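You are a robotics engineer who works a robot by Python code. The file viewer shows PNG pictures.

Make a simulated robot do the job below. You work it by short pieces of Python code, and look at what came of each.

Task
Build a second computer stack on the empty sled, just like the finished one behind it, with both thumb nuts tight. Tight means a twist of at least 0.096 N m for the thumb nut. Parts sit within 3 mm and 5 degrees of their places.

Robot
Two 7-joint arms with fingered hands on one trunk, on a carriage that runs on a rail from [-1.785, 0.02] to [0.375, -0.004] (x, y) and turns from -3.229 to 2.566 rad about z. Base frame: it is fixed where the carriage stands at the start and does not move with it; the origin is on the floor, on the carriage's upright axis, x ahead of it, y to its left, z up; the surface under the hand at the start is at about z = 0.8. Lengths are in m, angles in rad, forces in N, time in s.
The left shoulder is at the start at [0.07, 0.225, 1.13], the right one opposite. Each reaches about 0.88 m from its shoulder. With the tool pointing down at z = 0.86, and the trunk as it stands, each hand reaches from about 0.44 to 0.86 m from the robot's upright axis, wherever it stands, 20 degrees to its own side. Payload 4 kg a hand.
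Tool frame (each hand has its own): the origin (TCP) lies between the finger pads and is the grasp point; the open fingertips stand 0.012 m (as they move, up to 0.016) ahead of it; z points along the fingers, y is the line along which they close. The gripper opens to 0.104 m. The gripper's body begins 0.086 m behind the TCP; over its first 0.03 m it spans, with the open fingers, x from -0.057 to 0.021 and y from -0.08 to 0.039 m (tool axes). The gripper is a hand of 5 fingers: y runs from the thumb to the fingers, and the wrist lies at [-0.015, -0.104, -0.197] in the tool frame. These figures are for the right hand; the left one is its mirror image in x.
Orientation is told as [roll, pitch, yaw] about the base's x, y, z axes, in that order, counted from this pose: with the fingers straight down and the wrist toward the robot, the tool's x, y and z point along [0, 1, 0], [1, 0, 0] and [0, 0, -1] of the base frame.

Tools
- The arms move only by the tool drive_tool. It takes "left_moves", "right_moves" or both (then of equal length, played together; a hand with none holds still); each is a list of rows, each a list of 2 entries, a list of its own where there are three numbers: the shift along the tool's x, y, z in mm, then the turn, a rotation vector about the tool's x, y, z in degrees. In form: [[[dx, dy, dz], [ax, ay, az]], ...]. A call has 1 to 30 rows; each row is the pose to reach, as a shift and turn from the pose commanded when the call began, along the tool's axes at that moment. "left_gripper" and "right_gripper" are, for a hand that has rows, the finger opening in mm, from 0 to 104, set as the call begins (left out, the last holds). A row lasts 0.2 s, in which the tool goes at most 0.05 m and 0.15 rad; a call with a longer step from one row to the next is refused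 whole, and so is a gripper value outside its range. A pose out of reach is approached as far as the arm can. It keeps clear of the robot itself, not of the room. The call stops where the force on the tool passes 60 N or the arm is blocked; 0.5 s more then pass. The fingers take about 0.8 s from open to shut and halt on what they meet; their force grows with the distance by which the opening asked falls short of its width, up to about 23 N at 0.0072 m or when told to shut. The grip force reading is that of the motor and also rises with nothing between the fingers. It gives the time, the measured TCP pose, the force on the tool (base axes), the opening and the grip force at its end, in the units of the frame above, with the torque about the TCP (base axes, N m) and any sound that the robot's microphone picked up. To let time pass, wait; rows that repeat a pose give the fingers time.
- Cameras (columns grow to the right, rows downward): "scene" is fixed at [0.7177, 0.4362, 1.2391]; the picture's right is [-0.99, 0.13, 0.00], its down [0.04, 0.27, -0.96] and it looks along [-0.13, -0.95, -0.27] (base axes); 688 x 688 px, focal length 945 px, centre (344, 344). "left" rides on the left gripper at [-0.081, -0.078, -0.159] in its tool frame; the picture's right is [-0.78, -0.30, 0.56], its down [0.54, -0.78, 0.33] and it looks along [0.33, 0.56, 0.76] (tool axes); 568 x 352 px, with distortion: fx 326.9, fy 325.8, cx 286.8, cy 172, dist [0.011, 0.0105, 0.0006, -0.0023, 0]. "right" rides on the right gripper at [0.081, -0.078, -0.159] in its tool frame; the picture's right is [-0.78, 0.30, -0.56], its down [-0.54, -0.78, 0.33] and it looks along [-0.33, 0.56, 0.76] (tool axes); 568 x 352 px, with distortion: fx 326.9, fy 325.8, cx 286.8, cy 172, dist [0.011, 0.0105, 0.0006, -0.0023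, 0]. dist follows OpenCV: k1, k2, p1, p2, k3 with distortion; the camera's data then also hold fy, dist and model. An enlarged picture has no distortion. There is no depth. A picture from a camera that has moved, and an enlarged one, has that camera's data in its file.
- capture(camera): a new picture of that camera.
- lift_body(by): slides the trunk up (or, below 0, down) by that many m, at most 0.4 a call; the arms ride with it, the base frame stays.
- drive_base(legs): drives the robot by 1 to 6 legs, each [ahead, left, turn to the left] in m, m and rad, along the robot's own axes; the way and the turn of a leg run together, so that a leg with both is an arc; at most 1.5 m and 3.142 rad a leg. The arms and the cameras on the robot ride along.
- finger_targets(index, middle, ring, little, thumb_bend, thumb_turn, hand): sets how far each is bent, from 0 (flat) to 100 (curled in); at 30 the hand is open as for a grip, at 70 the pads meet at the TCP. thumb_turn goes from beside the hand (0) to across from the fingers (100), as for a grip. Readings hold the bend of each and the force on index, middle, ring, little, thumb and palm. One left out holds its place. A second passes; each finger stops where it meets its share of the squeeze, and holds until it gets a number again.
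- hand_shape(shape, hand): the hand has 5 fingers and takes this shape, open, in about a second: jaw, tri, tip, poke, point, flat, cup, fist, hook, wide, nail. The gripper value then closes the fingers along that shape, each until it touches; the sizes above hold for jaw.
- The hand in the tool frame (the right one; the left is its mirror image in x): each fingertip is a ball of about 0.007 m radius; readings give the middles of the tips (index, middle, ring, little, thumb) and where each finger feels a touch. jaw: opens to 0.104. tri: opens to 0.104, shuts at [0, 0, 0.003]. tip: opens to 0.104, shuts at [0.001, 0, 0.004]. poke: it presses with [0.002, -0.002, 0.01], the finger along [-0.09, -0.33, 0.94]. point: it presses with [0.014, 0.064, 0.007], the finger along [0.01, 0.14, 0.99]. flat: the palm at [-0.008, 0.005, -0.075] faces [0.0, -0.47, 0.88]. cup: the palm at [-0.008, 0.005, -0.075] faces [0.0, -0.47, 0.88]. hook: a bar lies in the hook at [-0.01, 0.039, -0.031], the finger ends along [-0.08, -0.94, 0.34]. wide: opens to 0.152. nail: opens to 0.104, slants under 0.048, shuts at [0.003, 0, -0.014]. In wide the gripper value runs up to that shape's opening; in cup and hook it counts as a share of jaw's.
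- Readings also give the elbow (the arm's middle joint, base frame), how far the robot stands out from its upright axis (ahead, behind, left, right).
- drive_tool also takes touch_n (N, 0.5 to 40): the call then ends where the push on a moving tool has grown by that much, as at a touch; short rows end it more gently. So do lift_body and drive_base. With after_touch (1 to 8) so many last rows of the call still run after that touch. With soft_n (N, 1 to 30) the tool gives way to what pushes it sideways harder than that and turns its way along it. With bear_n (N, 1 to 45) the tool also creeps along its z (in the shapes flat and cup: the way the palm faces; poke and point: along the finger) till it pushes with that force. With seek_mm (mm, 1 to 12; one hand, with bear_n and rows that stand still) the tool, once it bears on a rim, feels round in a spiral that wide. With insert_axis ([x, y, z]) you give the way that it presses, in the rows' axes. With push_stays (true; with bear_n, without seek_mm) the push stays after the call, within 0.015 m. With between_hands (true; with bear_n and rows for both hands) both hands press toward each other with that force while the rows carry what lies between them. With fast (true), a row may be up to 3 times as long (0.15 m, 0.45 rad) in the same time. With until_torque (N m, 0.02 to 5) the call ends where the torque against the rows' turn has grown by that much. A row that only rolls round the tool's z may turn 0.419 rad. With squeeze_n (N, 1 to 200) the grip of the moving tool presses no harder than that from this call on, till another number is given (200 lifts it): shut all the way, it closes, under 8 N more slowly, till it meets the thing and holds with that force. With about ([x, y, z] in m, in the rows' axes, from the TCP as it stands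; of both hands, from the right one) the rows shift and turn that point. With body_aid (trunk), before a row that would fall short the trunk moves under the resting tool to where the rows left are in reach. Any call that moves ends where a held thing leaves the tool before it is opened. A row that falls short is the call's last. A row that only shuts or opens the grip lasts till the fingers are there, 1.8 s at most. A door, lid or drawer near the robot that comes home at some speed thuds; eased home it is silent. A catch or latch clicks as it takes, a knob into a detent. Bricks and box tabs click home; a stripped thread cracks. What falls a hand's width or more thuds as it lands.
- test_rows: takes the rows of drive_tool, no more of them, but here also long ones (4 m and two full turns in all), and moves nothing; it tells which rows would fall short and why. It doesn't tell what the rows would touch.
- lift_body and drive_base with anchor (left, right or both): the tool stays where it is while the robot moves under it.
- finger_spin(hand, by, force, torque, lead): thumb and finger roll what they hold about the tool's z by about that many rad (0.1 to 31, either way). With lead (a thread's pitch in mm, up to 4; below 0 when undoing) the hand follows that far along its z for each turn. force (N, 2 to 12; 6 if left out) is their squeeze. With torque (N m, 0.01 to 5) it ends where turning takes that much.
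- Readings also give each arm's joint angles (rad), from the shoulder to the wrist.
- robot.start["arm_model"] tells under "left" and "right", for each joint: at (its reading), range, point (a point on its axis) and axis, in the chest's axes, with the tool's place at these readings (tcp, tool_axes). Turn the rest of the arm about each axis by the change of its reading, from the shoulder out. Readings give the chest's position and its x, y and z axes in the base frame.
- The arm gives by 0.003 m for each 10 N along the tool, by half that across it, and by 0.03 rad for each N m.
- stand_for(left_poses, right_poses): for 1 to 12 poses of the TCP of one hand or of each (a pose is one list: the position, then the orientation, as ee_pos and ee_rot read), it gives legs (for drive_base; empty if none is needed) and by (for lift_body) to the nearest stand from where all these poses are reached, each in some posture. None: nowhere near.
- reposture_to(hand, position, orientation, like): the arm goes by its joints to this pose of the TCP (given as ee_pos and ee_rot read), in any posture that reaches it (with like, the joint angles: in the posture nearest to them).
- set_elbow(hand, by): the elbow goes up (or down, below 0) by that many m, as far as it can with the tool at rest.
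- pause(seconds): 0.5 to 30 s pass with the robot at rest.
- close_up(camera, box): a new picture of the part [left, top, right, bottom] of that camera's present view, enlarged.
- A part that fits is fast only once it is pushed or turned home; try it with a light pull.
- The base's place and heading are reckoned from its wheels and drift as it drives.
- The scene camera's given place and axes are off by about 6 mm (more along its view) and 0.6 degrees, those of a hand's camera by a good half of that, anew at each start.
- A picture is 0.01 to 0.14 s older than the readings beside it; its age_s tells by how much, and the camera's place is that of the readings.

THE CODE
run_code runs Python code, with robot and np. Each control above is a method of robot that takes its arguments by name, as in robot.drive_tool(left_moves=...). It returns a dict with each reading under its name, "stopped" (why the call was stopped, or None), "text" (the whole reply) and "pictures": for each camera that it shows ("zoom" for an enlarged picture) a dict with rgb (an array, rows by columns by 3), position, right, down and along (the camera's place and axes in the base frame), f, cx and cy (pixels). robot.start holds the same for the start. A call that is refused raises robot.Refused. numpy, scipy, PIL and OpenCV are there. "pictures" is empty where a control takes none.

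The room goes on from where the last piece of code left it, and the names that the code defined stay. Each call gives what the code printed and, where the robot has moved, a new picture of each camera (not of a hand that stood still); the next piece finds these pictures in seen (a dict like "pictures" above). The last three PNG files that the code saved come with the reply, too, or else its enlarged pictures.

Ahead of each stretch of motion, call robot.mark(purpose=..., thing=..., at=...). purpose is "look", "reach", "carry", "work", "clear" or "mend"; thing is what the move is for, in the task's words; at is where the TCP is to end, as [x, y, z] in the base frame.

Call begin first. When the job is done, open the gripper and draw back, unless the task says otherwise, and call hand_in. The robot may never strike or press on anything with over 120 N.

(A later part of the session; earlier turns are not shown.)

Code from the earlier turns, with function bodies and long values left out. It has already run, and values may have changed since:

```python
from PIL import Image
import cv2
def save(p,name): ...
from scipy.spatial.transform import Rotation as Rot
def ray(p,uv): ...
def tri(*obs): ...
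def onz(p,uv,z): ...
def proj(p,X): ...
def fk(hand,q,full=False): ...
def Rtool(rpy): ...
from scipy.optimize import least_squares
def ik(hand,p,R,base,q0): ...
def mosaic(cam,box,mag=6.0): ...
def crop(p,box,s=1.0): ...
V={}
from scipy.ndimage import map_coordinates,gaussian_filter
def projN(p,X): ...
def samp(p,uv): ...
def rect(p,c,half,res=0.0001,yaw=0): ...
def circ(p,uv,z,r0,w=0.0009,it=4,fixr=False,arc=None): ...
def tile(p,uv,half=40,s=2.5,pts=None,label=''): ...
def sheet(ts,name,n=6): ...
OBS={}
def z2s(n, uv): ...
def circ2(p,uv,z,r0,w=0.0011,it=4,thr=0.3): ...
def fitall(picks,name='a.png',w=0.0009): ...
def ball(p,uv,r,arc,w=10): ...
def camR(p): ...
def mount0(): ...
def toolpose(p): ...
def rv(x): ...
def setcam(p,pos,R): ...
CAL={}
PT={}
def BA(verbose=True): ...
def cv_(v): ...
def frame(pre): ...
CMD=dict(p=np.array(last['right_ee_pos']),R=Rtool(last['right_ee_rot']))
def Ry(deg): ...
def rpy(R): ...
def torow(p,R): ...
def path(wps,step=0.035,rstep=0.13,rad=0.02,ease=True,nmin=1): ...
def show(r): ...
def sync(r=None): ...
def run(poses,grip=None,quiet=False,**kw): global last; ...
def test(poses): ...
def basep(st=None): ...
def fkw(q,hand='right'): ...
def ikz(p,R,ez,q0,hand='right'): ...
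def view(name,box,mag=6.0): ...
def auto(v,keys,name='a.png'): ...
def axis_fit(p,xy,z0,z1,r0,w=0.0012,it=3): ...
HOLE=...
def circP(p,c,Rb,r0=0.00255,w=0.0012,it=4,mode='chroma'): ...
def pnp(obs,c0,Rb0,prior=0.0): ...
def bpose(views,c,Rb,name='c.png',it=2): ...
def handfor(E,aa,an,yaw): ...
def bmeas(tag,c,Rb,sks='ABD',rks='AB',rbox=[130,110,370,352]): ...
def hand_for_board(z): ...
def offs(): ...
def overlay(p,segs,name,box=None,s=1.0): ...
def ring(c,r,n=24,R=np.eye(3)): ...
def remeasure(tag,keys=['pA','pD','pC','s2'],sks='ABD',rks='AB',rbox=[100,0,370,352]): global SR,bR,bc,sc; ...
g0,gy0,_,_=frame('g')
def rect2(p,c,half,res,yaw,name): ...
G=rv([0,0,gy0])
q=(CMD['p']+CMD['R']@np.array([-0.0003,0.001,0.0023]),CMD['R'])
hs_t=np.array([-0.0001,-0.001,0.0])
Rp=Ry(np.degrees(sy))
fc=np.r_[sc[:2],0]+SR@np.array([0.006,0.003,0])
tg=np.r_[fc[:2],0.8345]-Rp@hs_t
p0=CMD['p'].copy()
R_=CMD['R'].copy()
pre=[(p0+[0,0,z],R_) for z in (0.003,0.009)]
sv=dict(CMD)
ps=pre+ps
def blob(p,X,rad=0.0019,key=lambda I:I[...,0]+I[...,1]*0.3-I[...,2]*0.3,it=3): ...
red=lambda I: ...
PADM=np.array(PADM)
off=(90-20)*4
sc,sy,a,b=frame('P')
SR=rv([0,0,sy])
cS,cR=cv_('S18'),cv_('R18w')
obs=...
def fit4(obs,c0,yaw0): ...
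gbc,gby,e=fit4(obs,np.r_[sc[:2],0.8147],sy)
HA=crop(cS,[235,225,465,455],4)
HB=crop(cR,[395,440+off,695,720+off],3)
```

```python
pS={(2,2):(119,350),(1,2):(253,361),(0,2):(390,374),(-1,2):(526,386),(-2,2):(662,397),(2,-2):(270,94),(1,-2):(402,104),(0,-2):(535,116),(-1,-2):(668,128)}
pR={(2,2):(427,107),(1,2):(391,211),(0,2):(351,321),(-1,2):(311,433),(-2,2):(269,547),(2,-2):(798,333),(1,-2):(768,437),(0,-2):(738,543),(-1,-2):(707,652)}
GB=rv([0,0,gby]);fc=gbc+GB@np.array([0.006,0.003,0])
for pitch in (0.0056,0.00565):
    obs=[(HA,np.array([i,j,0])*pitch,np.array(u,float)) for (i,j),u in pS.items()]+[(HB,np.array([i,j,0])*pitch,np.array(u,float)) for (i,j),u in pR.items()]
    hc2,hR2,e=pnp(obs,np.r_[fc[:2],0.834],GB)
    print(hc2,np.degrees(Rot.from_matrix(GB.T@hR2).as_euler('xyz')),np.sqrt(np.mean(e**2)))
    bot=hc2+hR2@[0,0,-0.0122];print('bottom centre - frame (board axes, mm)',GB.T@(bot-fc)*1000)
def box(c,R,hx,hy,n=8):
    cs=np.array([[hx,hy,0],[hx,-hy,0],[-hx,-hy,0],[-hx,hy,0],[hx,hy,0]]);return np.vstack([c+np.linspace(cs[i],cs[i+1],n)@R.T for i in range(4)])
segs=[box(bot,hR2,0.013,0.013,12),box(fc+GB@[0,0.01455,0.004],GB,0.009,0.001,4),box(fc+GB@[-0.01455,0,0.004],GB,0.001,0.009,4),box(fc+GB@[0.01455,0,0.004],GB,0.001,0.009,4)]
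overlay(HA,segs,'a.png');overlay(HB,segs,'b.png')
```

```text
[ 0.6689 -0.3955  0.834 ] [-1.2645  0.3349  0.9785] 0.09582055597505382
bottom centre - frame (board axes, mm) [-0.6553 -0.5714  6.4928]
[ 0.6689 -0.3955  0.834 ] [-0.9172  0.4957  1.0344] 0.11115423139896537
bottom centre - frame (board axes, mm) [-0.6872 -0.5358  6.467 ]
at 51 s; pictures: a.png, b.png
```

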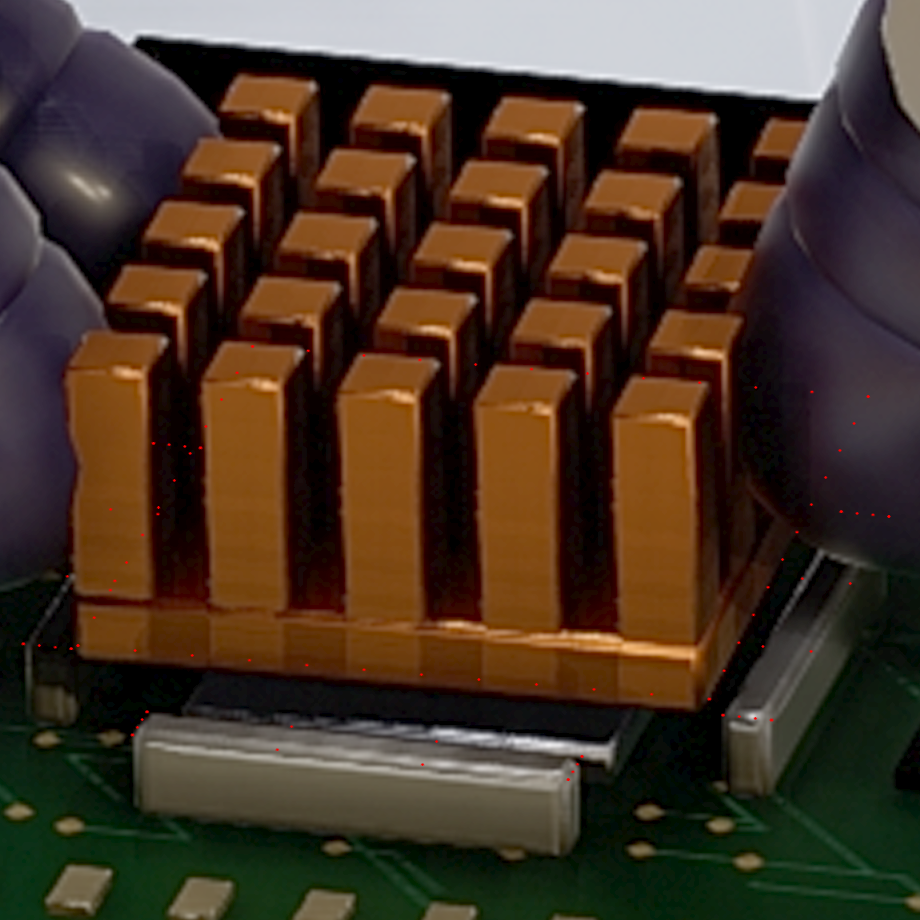

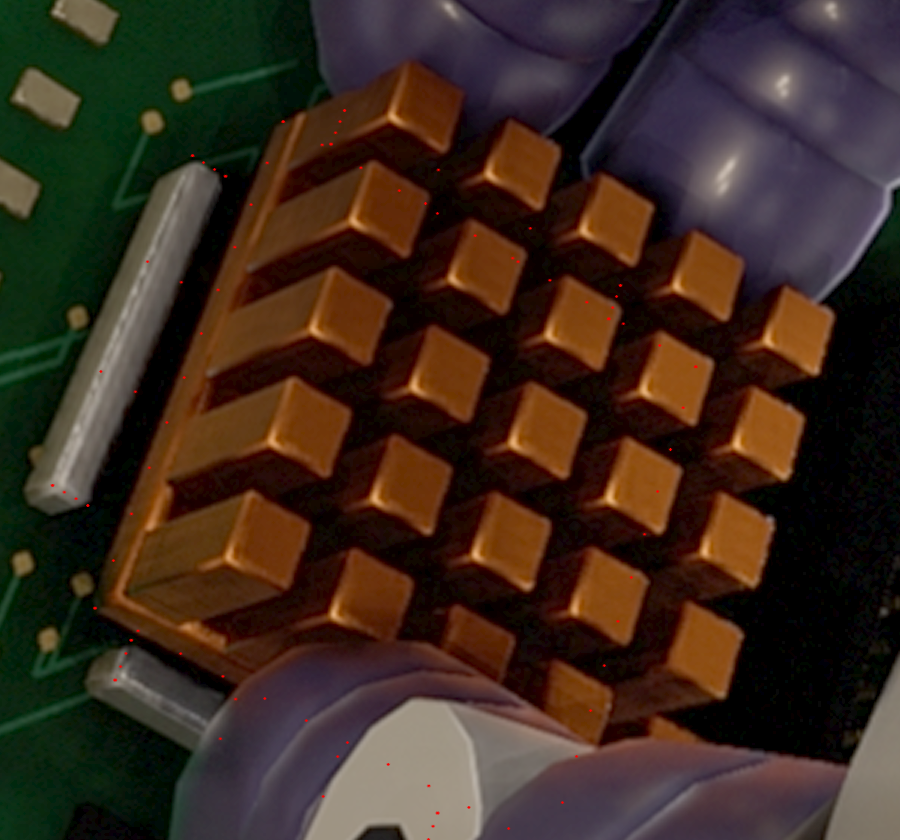

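```python
p0=CMD['p']+GB@np.array([0.0006,0.0005,0]);R_=rv([0,0,np.radians(-1.0)])@CMD['R']
r=run([(p0+[0,0,-z],R_) for z in (0.0005,0.001,0.002,0.003,0.004,0.005)],touch_n=2.5)
V['S19']=mosaic('scene',[230,478,345,593]);save(crop(V['S19'],[160,200,540,480],2.5),'a.png')
view('R19',[220,180,330,290],6.0);save(V['R19'],'b.png')
```

```text
t 52.1 stopped: None | pos [0.6708, -0.3965, 0.8295] rot deg [  0.06   0.29 -20.63] | cmd [ 0.6705 -0.3956  0.8295] [  0.     0.   -21.05]
  F [-0.9, -0.2, -0.1] T [-0.05, 0.0, -0.04] gap 0.0217 grip 5.0 ff [2.5, 3.2, 0.0, 0.1, 5.0, 0.1] bend [62.0, 62.0, 100.0, 100.0, 62.0, 100.0]
  tips [[0.0088, 0.0167, 0.0039], [-0.0076, 0.0182, 0.004], [-0.0252, -0.005, -0.0627], [-0.0374, -0.0058, -0.0699], [-0.0012, -0.0186, 0.0024]] 
  q [1.747, 0.546, -2.11, 1.737, 0.941, -0.848, 1.382] elbow [0.3245, -0.5201, 1.1693] chest [0.1952, -0.0017, 1.1266]
  >> ['right_touch: [[0.0089, 0.0124, 0.0036], [-0.0092, 0.0133, 0.0049], -, -, [-0.0003, -0.0139, 0.0027]]', "right joints allow a turn about the tool's z of: [2.618, -0.524]"]
at 52 s; pictures: scene, right, a.png, b.png
```

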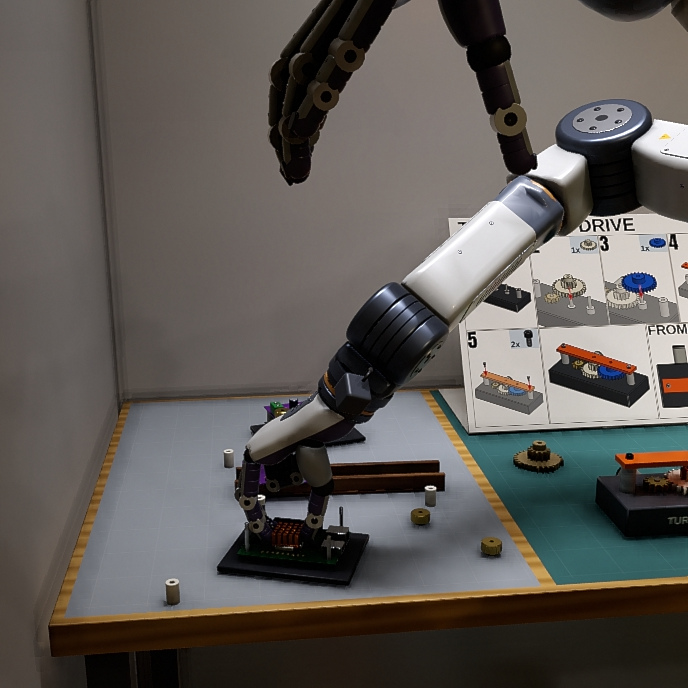

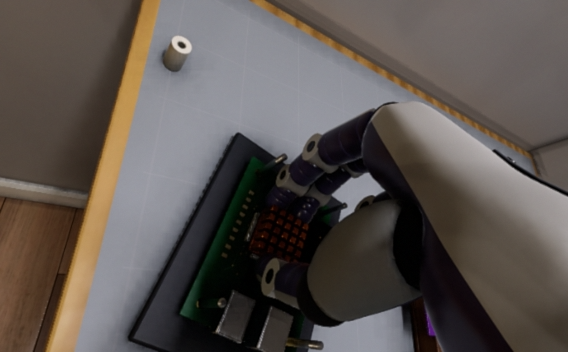

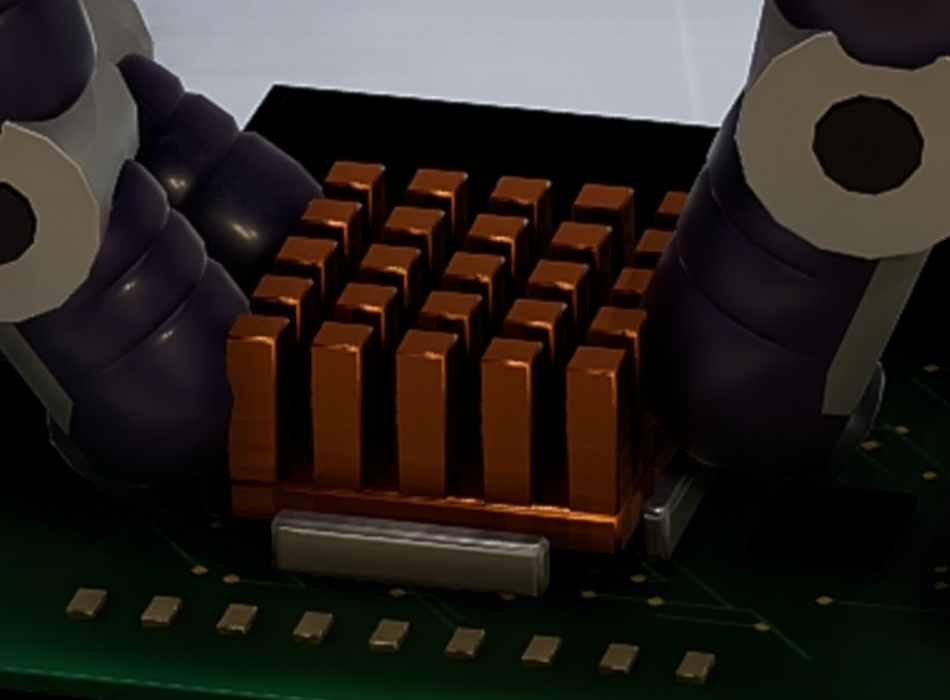

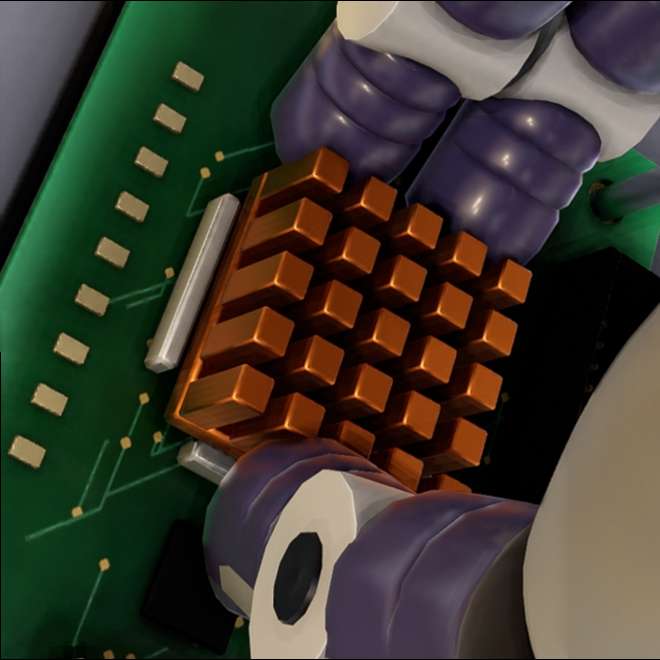

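```python
robot.mark(purpose='clear',thing='heat sink',at=(CMD['p']+[0,0,0.04]).tolist())
r=run([(CMD['p'],CMD['R'])],grip=34,quiet=True)
Rsp=Ry(-20)
def sp_target(k,R): return np.r_[PT[k][:2],0.8182]-R@np.array([0,0.002,0])
tg=sp_target('s1',Rsp);p0=CMD['p'].copy()
robot.mark(purpose='reach',thing='spacer',at=tg.tolist())
r=run(path([(np.r_[p0[:2],0.875],CMD['R']),(np.r_[tg[:2],0.872],Rsp),(tg,Rsp)],step=0.022,rad=0.015))
V['S20']=mosaic('scene',[120,500,350,615]);save(V['S20'],'a.png')
view('R20',[220,170,340,300],5.0);save(V['R20'],'b.png')
def sp_in_hand(v,X):
    c=cv_(v);t,R=toolpose(V[v])
    u,cc,rr,E=circ(c,projN(c,X),X[2],0.0061,w=0.0016,it=6)
    u,cc,rr,E=circ(c,u,X[2],0.0061,w=0.0008,it=3)
    sheet([tile(c,u,half=100,s=2,pts=E)],'c.png',1)
    print('spacer top',cc,'r',round(rr*1000,2),'in tool',R.T@(cc-t));return R.T@(cc-t)
m=sp_in_hand('R20',PT['s1'])
```

```text
t 56.6 stopped: None | pos [0.774, -0.3269, 0.8168] rot deg [  0.06   0.17 -19.88] | cmd [ 0.7755 -0.3271  0.8182] [  0.   0. -20.]
  F [-0.7, -0.1, 0.3] T [-0.02, 0.0, -0.02] gap 0.0339 grip 0.2 ff [0.0, 0.0, 0.0, 0.0, 0.1, 0.1] bend [57.0, 56.0, 95.0, 96.0, 57.0, 100.0]
  tips [[0.0092, 0.0235, 0.0038], [-0.008, 0.0243, 0.0047], [-0.0254, -0.0069, -0.0555], [-0.036, -0.008, -0.0628], [-0.0005, -0.0256, 0.0023]] 
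  q [1.649, 0.195, -2.046, 1.328, 1.089, -0.836, 1.285] elbow [0.4098, -0.4419, 1.1402] chest [0.1951, -0.0019, 1.124]
  >> ["right joints allow a turn about the tool's z of: [1.396, -0.524]"]
spacer top [ 0.7761 -0.3278  0.8198] r 5.98 in tool [-0.0005  0.002  -0.0029]
at 57 s; pictures: scene, right, a.png, b.png, c.png
```

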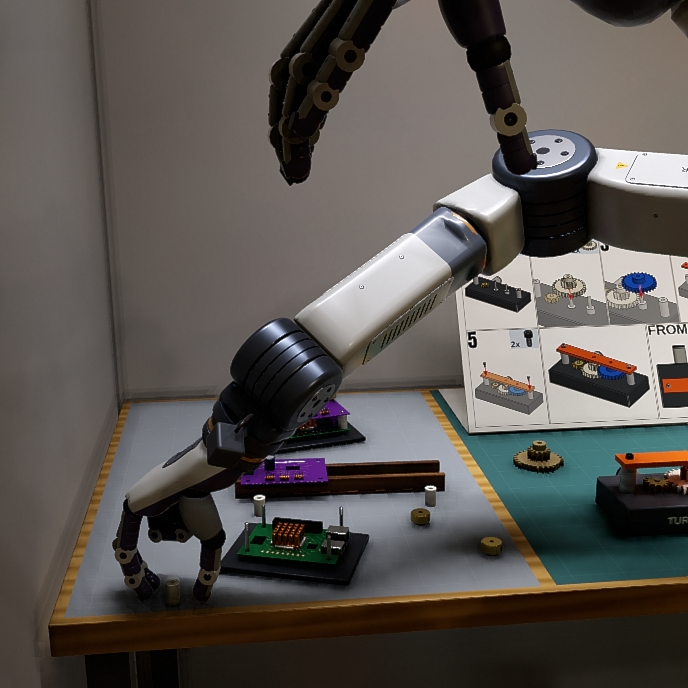

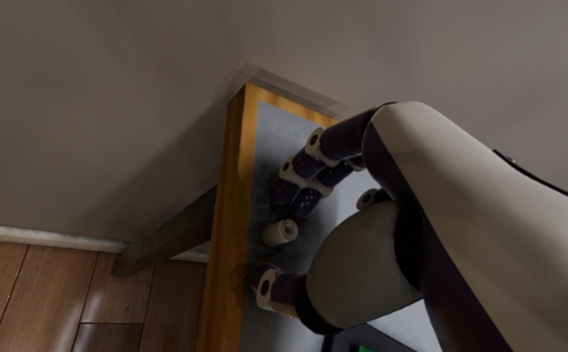

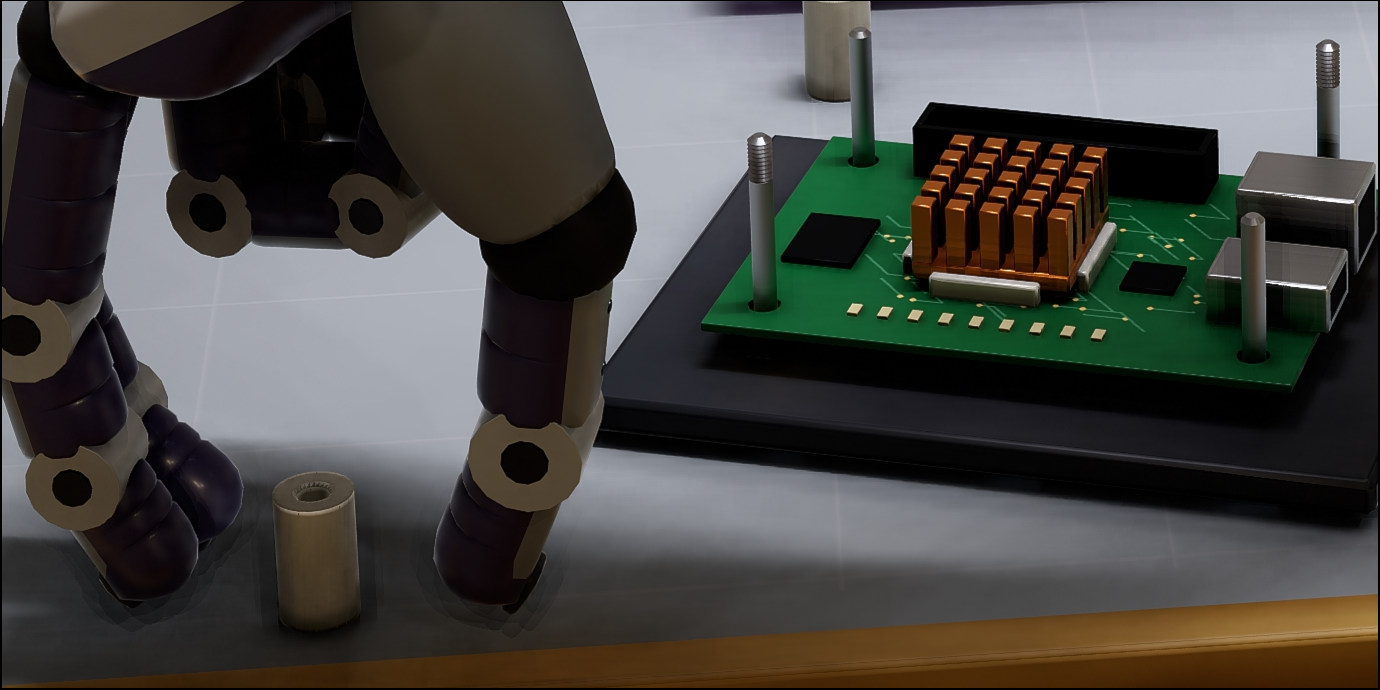

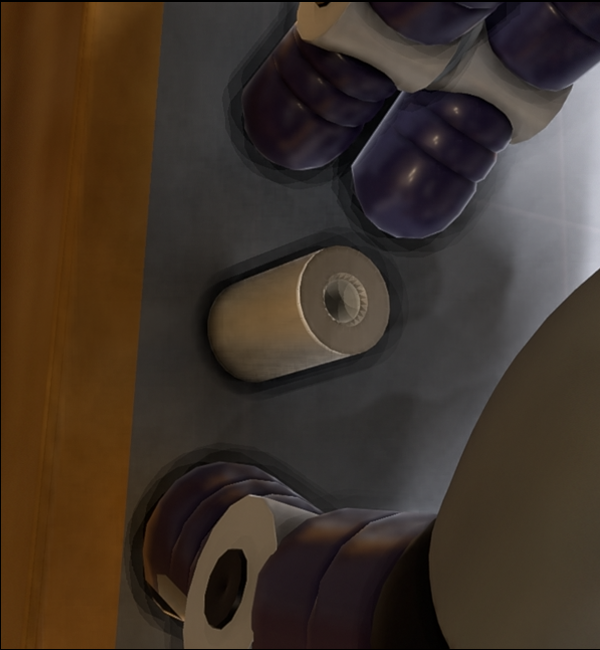

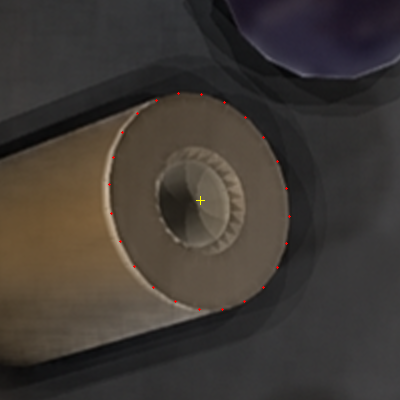

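```python
q=(CMD['p']+CMD['R']@np.array([-0.0005,0.0004,-0.0005]),CMD['R'])
r=run([q]*5,grip=0,squeeze_n=4)
V['S21']=mosaic('scene',[115,515,230,630]);save(V['S21'],'a.png')
view('R21',[220,170,340,300],5.0);save(V['R21'],'b.png')
```

```text
t 59.0 stopped: None | pos [0.7751, -0.3278, 0.8178] rot deg [  0.06   0.17 -19.88] | cmd [ 0.7757 -0.3277  0.8187] [  0.   0. -20.]
  F [-0.8, 0.4, 1.3] T [0.03, 0.0, 0.03] gap 0.0 grip 3.9 ff [3.0, 3.2, 0.1, 0.0, 5.2, 0.1] bend [68.0, 70.0, 99.0, 100.0, 69.0, 100.0]
  tips [[0.0086, 0.0048, 0.0055], [-0.0085, 0.0042, 0.0035], [-0.0254, -0.0058, -0.062], [-0.0362, -0.0057, -0.0677], [0.0, -0.0116, 0.0041]] 
  q [1.651, 0.197, -2.046, 1.332, 1.091, -0.838, 1.283] elbow [0.414, -0.4403, 1.1429] chest [0.1951, -0.0018, 1.124]
  >> ['right_mean force: [0.17, -0.42, 0.6]', 'right_touch: [[0.0067, 0.001, 0.0034], [-0.0052, 0.0021, 0.0038], -, -, [0.0003, -0.0072, 0.0039]]', "right joints allow a turn about the tool's z of: [1.396, -0.524]"]
at 59 s; pictures: scene, right, a.png, b.png
```

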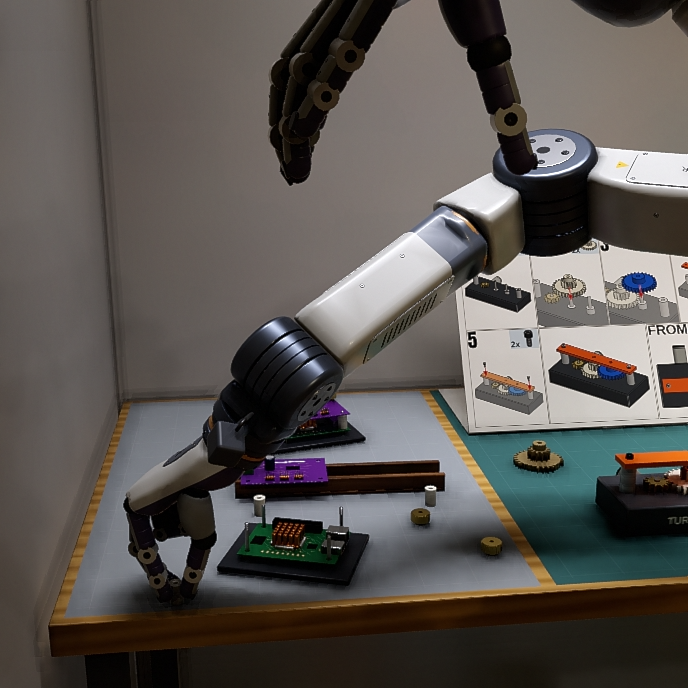

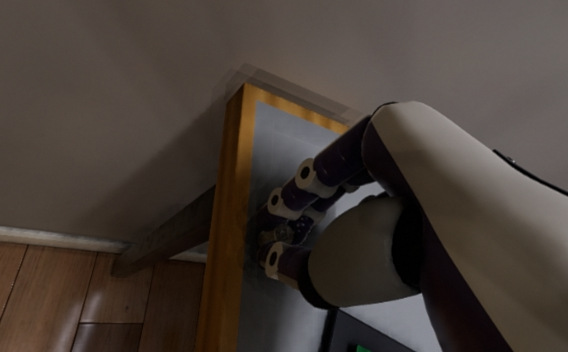

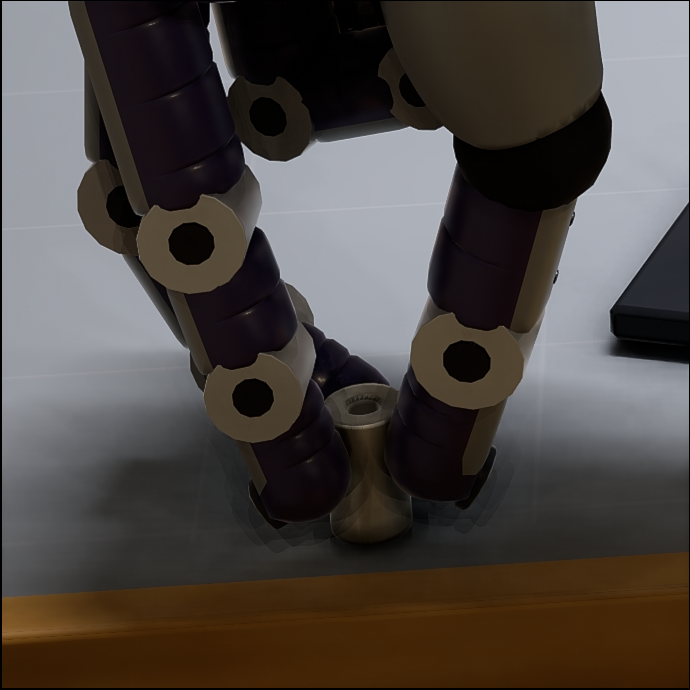

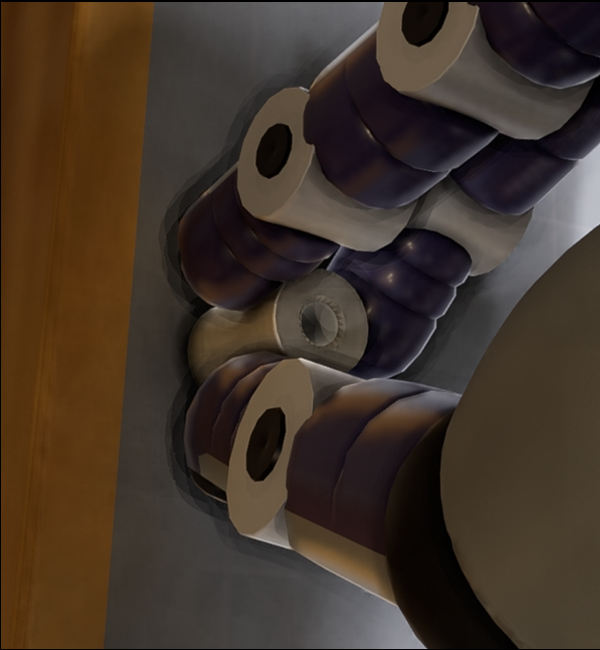

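```python
def post(k): return np.r_[(np.r_[sc[:2],0]+SR@HOLE[k])[:2],0.8449 if k in 'AC' else 0.8393]
def carry(tg,Rn,zt,step=0.02,**kw):
    p0=CMD['p'].copy();R_=CMD['R'].copy()
    pre=[(p0+[0,0,z],R_) for z in (0.003,0.009)]
    sv=dict(CMD);CMD['p']=pre[-1][0]
    ps=path([(np.r_[p0[:2],zt],R_),(np.r_[tg[:2],zt],Rn),(tg,Rn)],step=step,rad=0.015)
    CMD.update(sv);return run(pre+ps,**kw)
def scene_at(name,X,w=57.3,h=57.3):
    u=projN(setcam(dict(V['S0'],f=945.1,cx=344,cy=344),*CAL['S']),X)
    V[name]=mosaic('scene',[u[0]-w,u[1]-h,u[0]+w,u[1]+h]);return cv_(name)
def gam(p,name,g=0.6): Image.fromarray(np.clip(255*(p['rgb']/255.)**g,0,255).astype(np.uint8)).save(name)
SPB=np.array([0.0007,-0.0011,0.0173])
tg=post('A')+[0,0,0.003]-Rsp@SPB
robot.mark(purpose='carry',thing='spacer',at=(tg-[0,0,0.028]).tolist())
r=carry(tg,Rsp,0.879)
cS=scene_at('S22',post('A')+[0,0,0.008]);view('R22',[215,175,325,285],6.0);cR=cv_('R22')
SA=crop(cS,[244,194,444,474],3.2);gam(SA,'a.png');gam(cR,'b.png')
```

```text
t 61.8 stopped: None | pos [0.7105, -0.3878, 0.8648] rot deg [  0.06   0.17 -19.88] | cmd [ 0.7099 -0.3867  0.8652] [  0.   0. -20.]
  F [0.4, 0.0, 0.0] T [0.01, 0.03, 0.0] gap 0.0 grip 4.1 ff [4.2, 3.2, 0.0, 0.0, 5.1, 0.1] bend [69.0, 70.0, 100.0, 100.0, 67.0, 100.0]
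  tips [[0.0086, 0.0048, 0.0055], [-0.0085, 0.0056, 0.0054], [-0.0244, -0.0047, -0.0617], [-0.0362, -0.0057, -0.0677], [0.0011, -0.0122, 0.0029]] 
  q [1.778, 0.461, -2.059, 1.613, 1.089, -0.857, 1.26] elbow [0.343, -0.5036, 1.1863] chest [0.1961, -0.0011, 1.1272]
  >> ['right_touch: [[0.0067, 0.001, 0.0039], [-0.0032, 0.002, 0.0032], -, -, [0.001, -0.0069, 0.0029]]', "right joints allow a turn about the tool's z of: [2.269, -2.094]"]
at 62 s; pictures: scene, right, a.png, b.png
```

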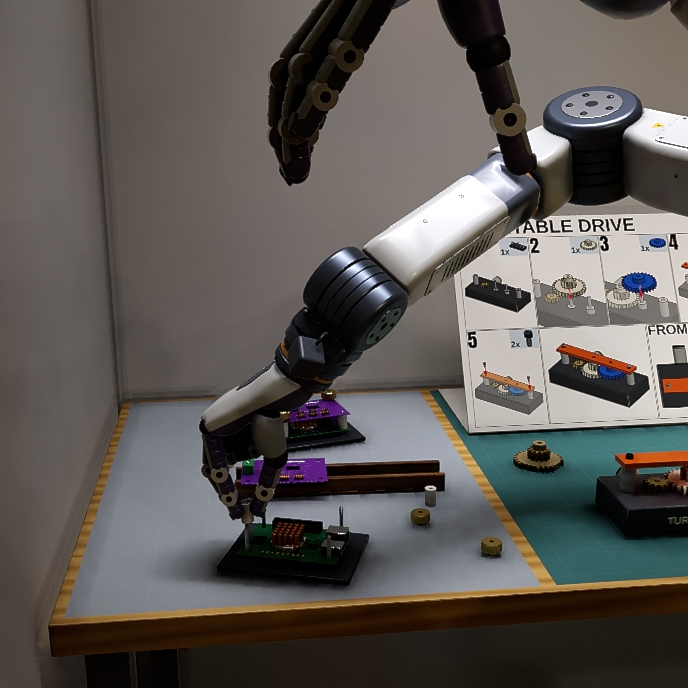

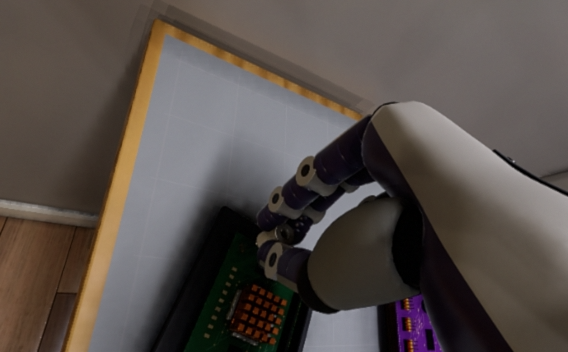

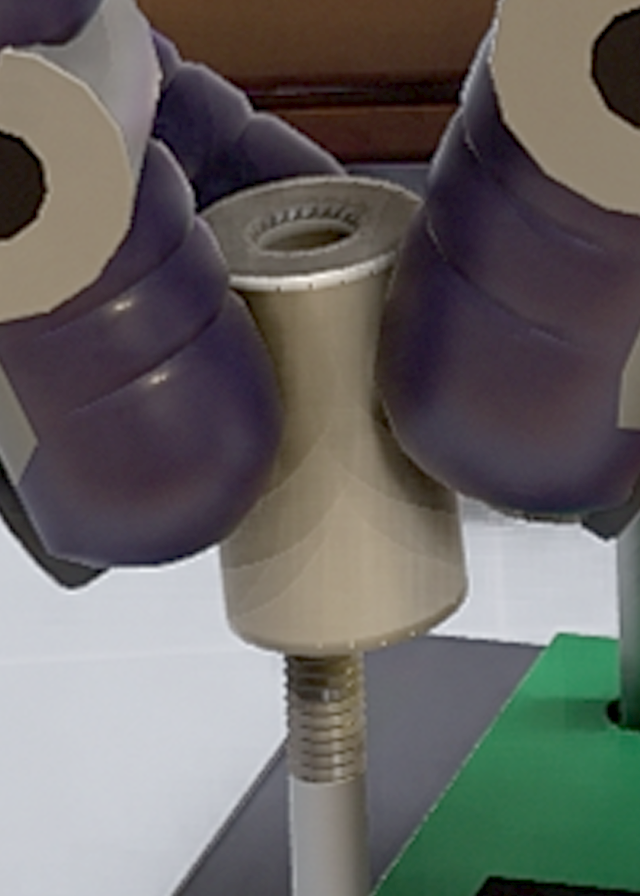

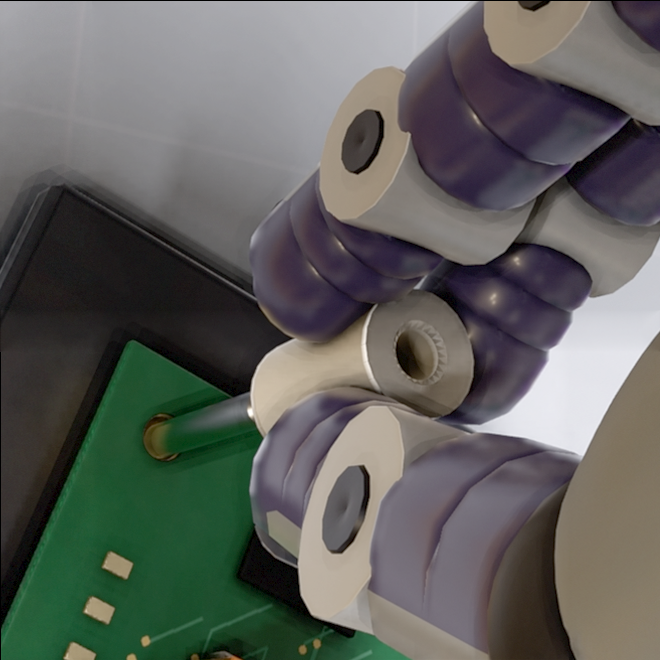

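```python
PADW=[gbc+GB@m for m in PADM]
def resect(v,extra=()):
    """correct a hand view's pose with the green board's gold pads; returns a function that applies it"""
    c=cv_(v);h,w=c['rgb'].shape[:2];obs=list(extra)
    for X in PADW:
        u=projN(c,X)
        if not(25<u[0]<w-25 and 25<u[1]<h-25): continue
        ub=blob(c,X,0.0024,red,4);Xb=onz(c,ub,X[2])
        ci=samp(c,projN(c,Xb+ring([0,0,0],0.0004,8))).mean(0);co=samp(c,projN(c,Xb+np.array([GB@[0,0.003,0],GB@[0,-0.003,0],GB@[0.0025,0,0],GB@[-0.0025,0,0]])))
        if np.linalg.norm(Xb-X)<0.002 and ci[0]>2*co[:,0].max() and (co[:,1]>1.3*co[:,0]).all(): obs.append((X,ub))
    t,R=toolpose(V[v])
    def cam(x): Rn=rv(x[3:])@R;return setcam(c,t+x[:3]+Rn@CAL['M'][0],Rn@CAL['M'][1])
    def f(x):
        q=cam(x);return np.concatenate([(projN(q,X)-u)*((X-q['position'])@q['along'])/q['f']/0.0001 for X,u in obs]+[x[:3]/0.0007,x[3:]/0.0015])
    s=least_squares(f,np.zeros(6),x_scale=0.001,loss='soft_l1');print('resect',len(obs),s.x*1000,'rms',np.sqrt(np.mean(s.fun[:-6]**2))*0.1 if obs else None)
    return cam(s.x),t+s.x[:3],rv(s.x[3:])@R
def cyl_pts(p,top,Rc,parts):
    """contour points and outward directions of a turned part; parts: ('rim',r,depth,which) or ('side',r,d0,d1)"""
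    a=Rc[:,2];v=top-p['position'];n=np.cross(a,v);n/=np.linalg.norm(n);m=np.cross(a,n)  # m: toward the camera
    if m@v>0: m=-m
    P=[];D=[]
    for q in parts:
        if q[0]=='rim':
            th={'all':np.linspace(0,2*np.pi,40,endpoint=False),'near':np.linspace(0.15,np.pi-0.15,24),'far':np.linspace(np.pi+0.15,2*np.pi-0.15,20)}[q[3]]
            dd=np.cos(th)[:,None]*n+np.sin(th)[:,None]*m;P.append(top-a*q[2]+q[1]*dd);D.append(dd)
        else:
            for sg in(1,-1):
                ds=np.linspace(q[2],q[3],14);P.append(top-a*ds[:,None]+sg*q[1]*n);D.append(np.tile(sg*n,(14,1)))
    return np.vstack(P),np.vstack(D)
SPM=[('rim',0.0060,0.0,'all'),('rim',0.0061,0.0191,'near'),('side',0.00615,0.001,0.018)]
def cyl_fit(cams,top,Rc,parts=SPM,ws=(0.0012,0.0008,0.0005,0.0004,0.0003),ok=lambda c:(c[:,0]>=c[:,2]*0.97)&(c[:,1]>=c[:,2]*0.95),tiltsig=0.1):
    for w in ws:
        E=[]
        for p in cams:
            P,D=cyl_pts(p,top,Rc,parts);u=projN(p,P);du=projN(p,P+D*1e-4)-u
            tg_=np.cross(Rc[:,2],D);isside=np.r_[[False]*0,np.concatenate([np.full(28 if q[0]=='side' else {'all':40,'near':24,'far':20}[q[3]],q[0]=='side') for q in parts])].astype(bool)
            tg_[isside]=Rc[:,2];tu=projN(p,P+tg_*1e-4)-u;nn=np.stack([-tu[:,1],tu[:,0]],1);nn/=np.linalg.norm(nn,axis=1,keepdims=True);nn*=np.sign((nn*du).sum(1))[:,None]
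            k=p['f']/((top-p['position'])@p['along']);ss=np.linspace(-w,w,41)*k
            I=samp(p,u[:,None]+ss[None,:,None]*nn[:,None]);G_=np.linalg.norm(np.gradient(gaussian_filter(255*(I/255)**0.6,(0,1.5,0),mode='nearest'),axis=1),axis=2)/(ss[1]-ss[0])
            j=G_.argmax(1);e=u+ss[j][:,None]*nn
            good=(j>0)&(j<40)&ok(samp(p,e-nn*0.0004*k))&(G_.max(1)/k*1e3>0)&(G_.max(1)*k*1e-4>4)
            E.append((p,e,nn,good,k))
        def f(x):
            res=[]
            for p,e,nn,good,k in E:
                P,_=cyl_pts(p,top+x[:3],rv([x[3],x[4],0])@Rc,parts);res.append((((projN(p,P)-e)*nn).sum(1)/k*1000)[good])
            ax=(rv([x[3],x[4],0])@Rc)[:2,2]
            return np.r_[np.concatenate(res),ax/tiltsig*0.1]
        s=least_squares(f,np.zeros(5),x_scale=0.001,loss='cauchy',f_scale=w*1000/6)
        top=top+s.x[:3];Rc=rv([s.x[3],s.x[4],0])@Rc
    ims=[]
    for p,e,nn,good,k in E:
        u=projN(p,top-Rc[:,2]*0.010);hf=0.019*k;q=crop(p,[u[0]-hf,u[1]-hf,u[0]+hf,u[1]+hf],300/hf)
        im=np.ascontiguousarray(np.clip(255*(q['rgb']/255.)**0.6,0,255).astype(np.uint8))
        for x,g in zip(projN(q,cyl_pts(p,top,Rc,parts)[0]),good): cv2.circle(im,(int(x[0]*16),int(x[1]*16)),22,(0,255,0) if g else (255,0,0),-1,cv2.LINE_AA,4)
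        ims.append(cv2.resize(im,(600,600)))
    Image.fromarray(np.hstack(ims)).save('c.png')
    return top,Rc
def sp_measure(tag,k,guess=np.array([0.0007,-0.0008,-0.002])):
    cS=scene_at('S'+tag,post(k)+[0,0,0.008]);view('R'+tag,[150,120,370,352],4.0)
    cR,t,R=resect('R'+tag)
    top,Rc=cyl_fit([cS,cR],t+R@guess,np.eye(3),ws=(0.002,0.0015,0.0012,0.0008,0.0005,0.0004,0.0003))
    bot=top-Rc[:,2]*0.0193
    print('top in tool',R.T@(top-t),'axis tilt deg',np.degrees(Rc[:2,2]),'bottom - post mm',(bot-post(k))*1000)
    return top,Rc,t,R
top,Rc,t,R=sp_measure('22','A')
```

```text
resect 9 [-0.0915  0.5314 -0.462   0.0925  0.0181 -0.0238] rms 0.015292053255601446
top in tool [ 0.0004 -0.0007 -0.0016] axis tilt deg [ 4.4578 -3.2308] bottom - post mm [-0.9922  0.614   1.9452]
at 62 s; pictures: c.png
```

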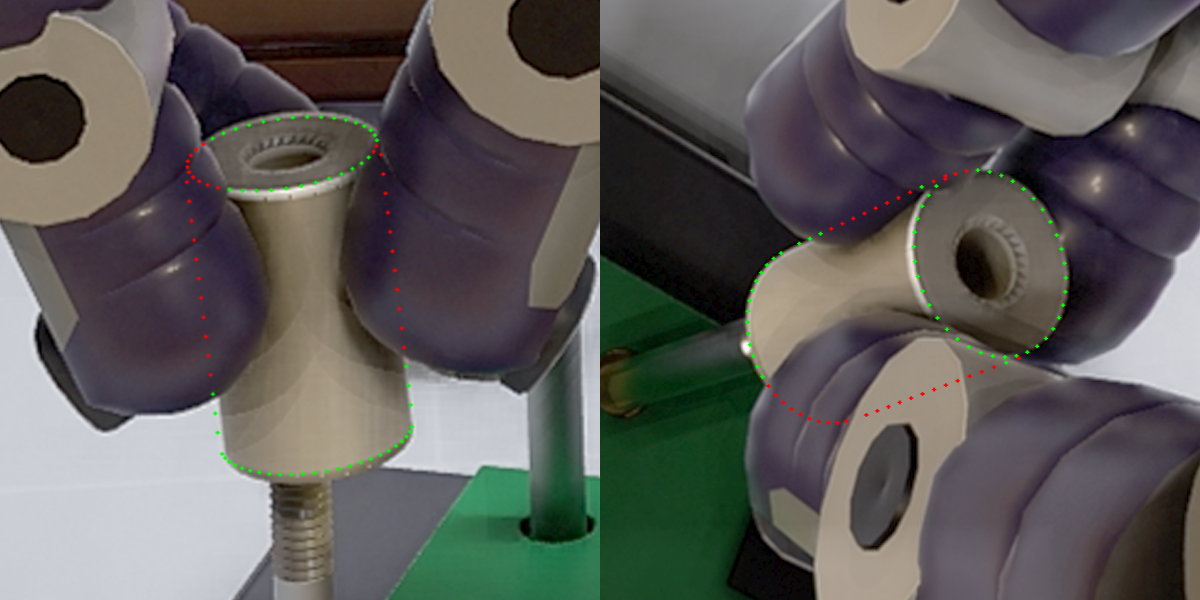

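```python
SPM[1]=('rim',0.0061,0.0194,'near');SPM[2]=('side',0.0061,0.001,0.018)
def align_pose(top,Rc,t,k,L=0.0196,dz=0.0):
    a=Rc[:,2];ax=np.cross(a,[0,0,1]);dR=rv(ax/np.linalg.norm(ax)*np.arcsin(np.linalg.norm(ax)))
    bot=top-a*L;newbot=np.r_[post(k)[:2],bot[2]+dz]
    return CMD['p']+(newbot+dR@(t-bot)-t),dR@CMD['R'],bot[2]+dz
def insert(top,Rc,t,k,zend,touch=2.5):
    p1,R1,zb=align_pose(top,Rc,t,k);dep=zb-zend
    zs=[0,0.0005]+list(np.arange(0.002,0.0081,0.002))+list(np.arange(0.012,dep-0.001,0.005))+[dep]
    r=run([(p1-[0,0,z],R1) for z in zs],touch_n=touch)
    if r['stopped']: sync()
    return r
top,Rc,t,R=sp_measure('22','A')
r=insert(top,Rc,t,'A',0.8195)
cS=scene_at('S23',post('A')-[0,0,0.015]);gam(cS,'a.png')
```

```text
resect 9 [-0.0917  0.533  -0.4565  0.0921  0.0167 -0.0276] rms 0.015070866270607435
top in tool [ 0.0006 -0.0007 -0.002 ] axis tilt deg [ 4.6992 -2.7767] bottom - post mm [-1.0571  0.6416  2.2924]
t 64.3 stopped: None | pos [0.7104, -0.387, 0.8381] rot deg [ -1.15  -5.21 -19.71] | cmd [ 0.7095 -0.3865  0.838 ] [ -1.01  -5.37 -19.95]
  F [-0.1, 0.5, -0.1] T [0.04, -0.01, -0.01] gap 0.0 grip 4.2 ff [3.7, 3.0, 0.1, 0.0, 5.2, 0.1] bend [69.0, 70.0, 100.0, 100.0, 67.0, 100.0]
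  tips [[0.0086, 0.0048, 0.0055], [-0.0079, 0.0046, 0.005], [-0.0244, -0.0047, -0.0617], [-0.0362, -0.0057, -0.0677], [0.0, -0.012, 0.0026]] 
  q [1.728, 0.468, -2.086, 1.669, 0.84, -0.853, 1.442] elbow [0.3425, -0.505, 1.1597] chest [0.1956, -0.0026, 1.1234]
  >> ['right_touch: [[0.0046, 0.0006, 0.0038], [-0.005, 0.0014, 0.0041], -, -, [0.0, -0.0057, 0.0028]]', "right joints allow a turn about the tool's z of: [2.443, -0.524]"]
at 64 s; pictures: scene, right, c.png, a.png
```

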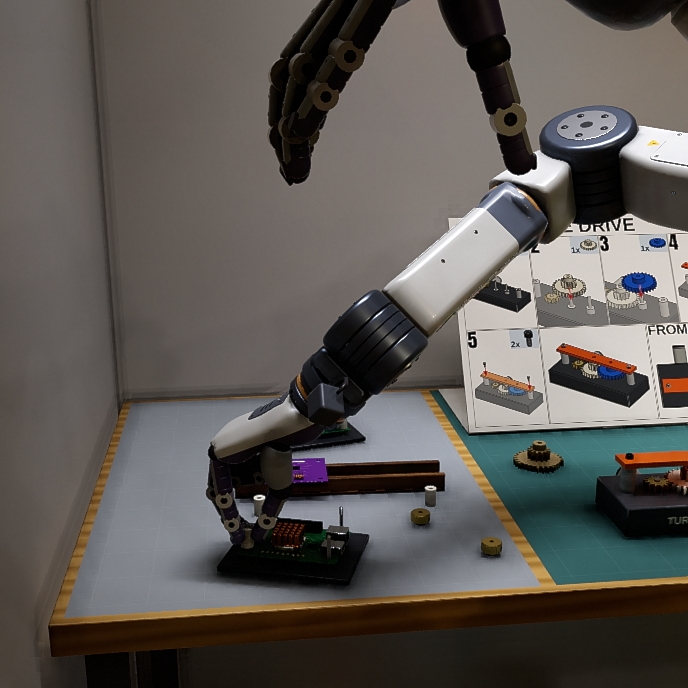

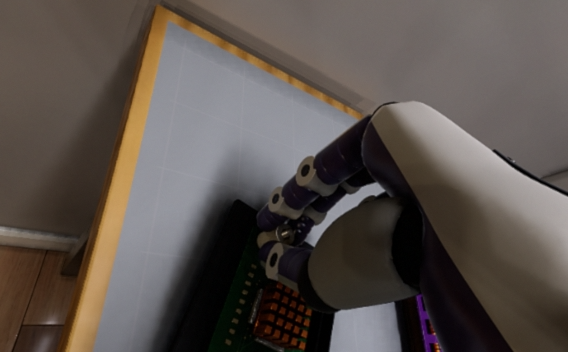

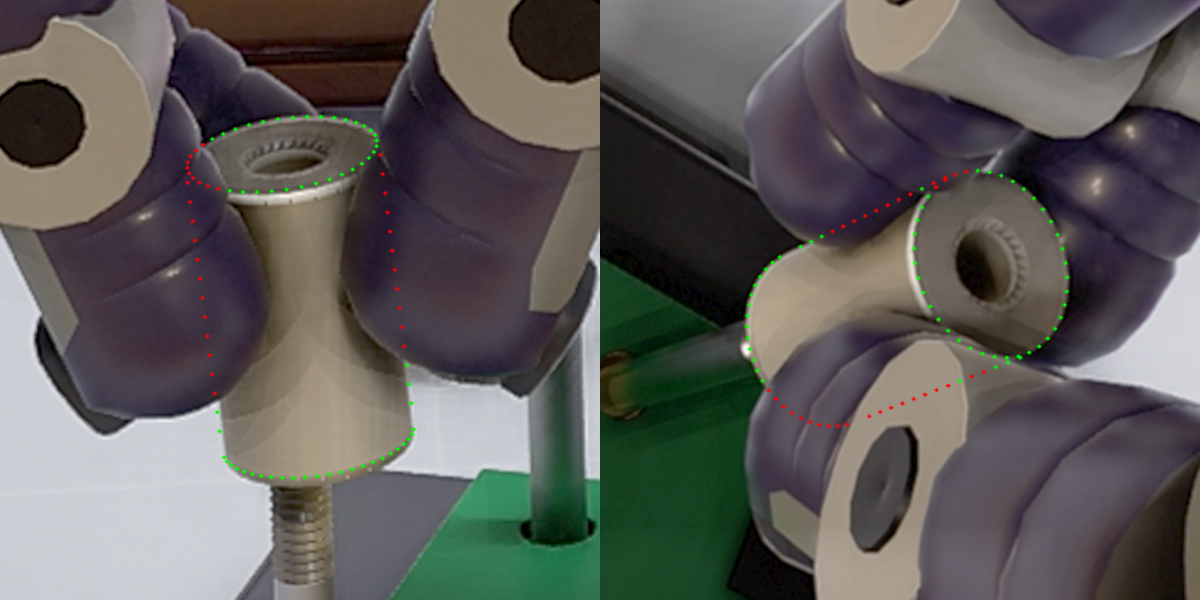

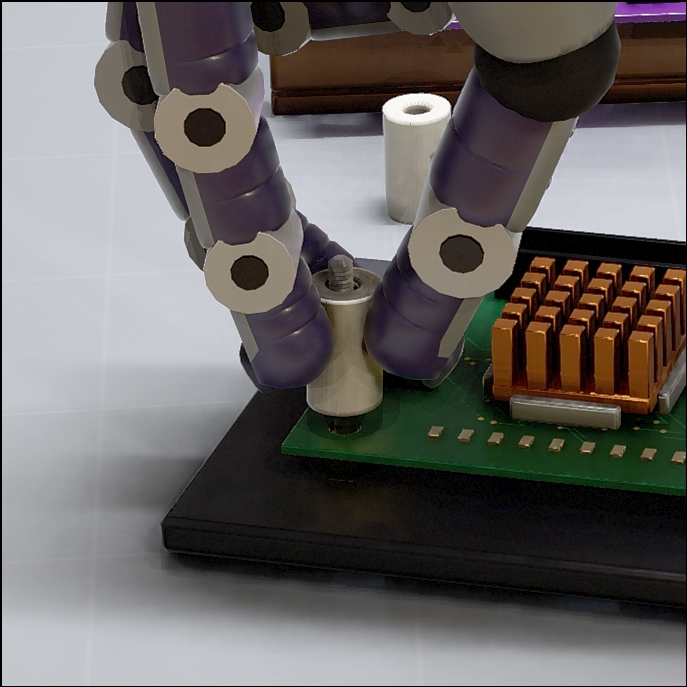

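```python
Rlean=Rtool(np.radians([-0.7,-5.0,0]))
def Rl(y): return rv([0,0,np.radians(y)])@Rlean
def sp_next(k,y,zt=0.872,grip=26,step=0.024):
    Rn=Rl(y);tg=np.r_[PT[k][:2],0.8198]-Rn@np.array([0.0003,0.0003,-0.002])
    robot.mark(purpose='clear',thing='spacer',at=np.r_[CMD['p'][:2],zt].tolist())
    run([(CMD['p'],CMD['R'])],grip=grip,quiet=True)
    robot.mark(purpose='reach',thing='spacer',at=tg.tolist())
    return run(path([(np.r_[CMD['p'][:2],zt],CMD['R']),(np.r_[tg[:2],zt],Rn),(tg,Rn)],step=step,rad=0.012))
r=sp_next('s2',-10)
view('R24',[220,170,340,300],5.0);gam(V['R24'],'b.png')
m=sp_in_hand('R24',PT['s2'])
cS=scene_at('S24',post('A')+[0,-0.03,-0.02]);gam(cS,'a.png')
```

```text
t 68.5 stopped: None | pos [0.6938, -0.4968, 0.8167] rot deg [-0.46 -4.7  -9.8 ] | cmd [ 0.6933 -0.4959  0.8178] [ -0.7  -5.  -10. ]
  F [0.7, -0.6, -0.2] T [-0.02, 0.01, 0.05] gap 0.0259 grip 0.1 ff [0.1, 0.1, 0.1, 0.0, 0.0, 0.0] bend [59.0, 60.0, 95.0, 96.0, 60.0, 100.0]
  tips [[0.0094, 0.0209, 0.0041], [-0.0097, 0.0203, 0.0041], [-0.0254, -0.0067, -0.0561], [-0.0361, -0.0077, -0.0615], [-0.0007, -0.0212, 0.0025]] 
  q [1.684, 0.656, -2.117, 1.485, 1.107, -0.503, 0.864] elbow [0.2912, -0.5409, 1.1446] chest [0.1967, -0.0024, 1.1238]
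  >> ["right joints allow a turn about the tool's z of: [2.443, 0.0]"]
spacer top [ 0.6933 -0.4963  0.8198] r 5.99 in tool [ 0.     -0.0003 -0.0033]
at 69 s; pictures: scene, right, b.png, c.png, a.png
```

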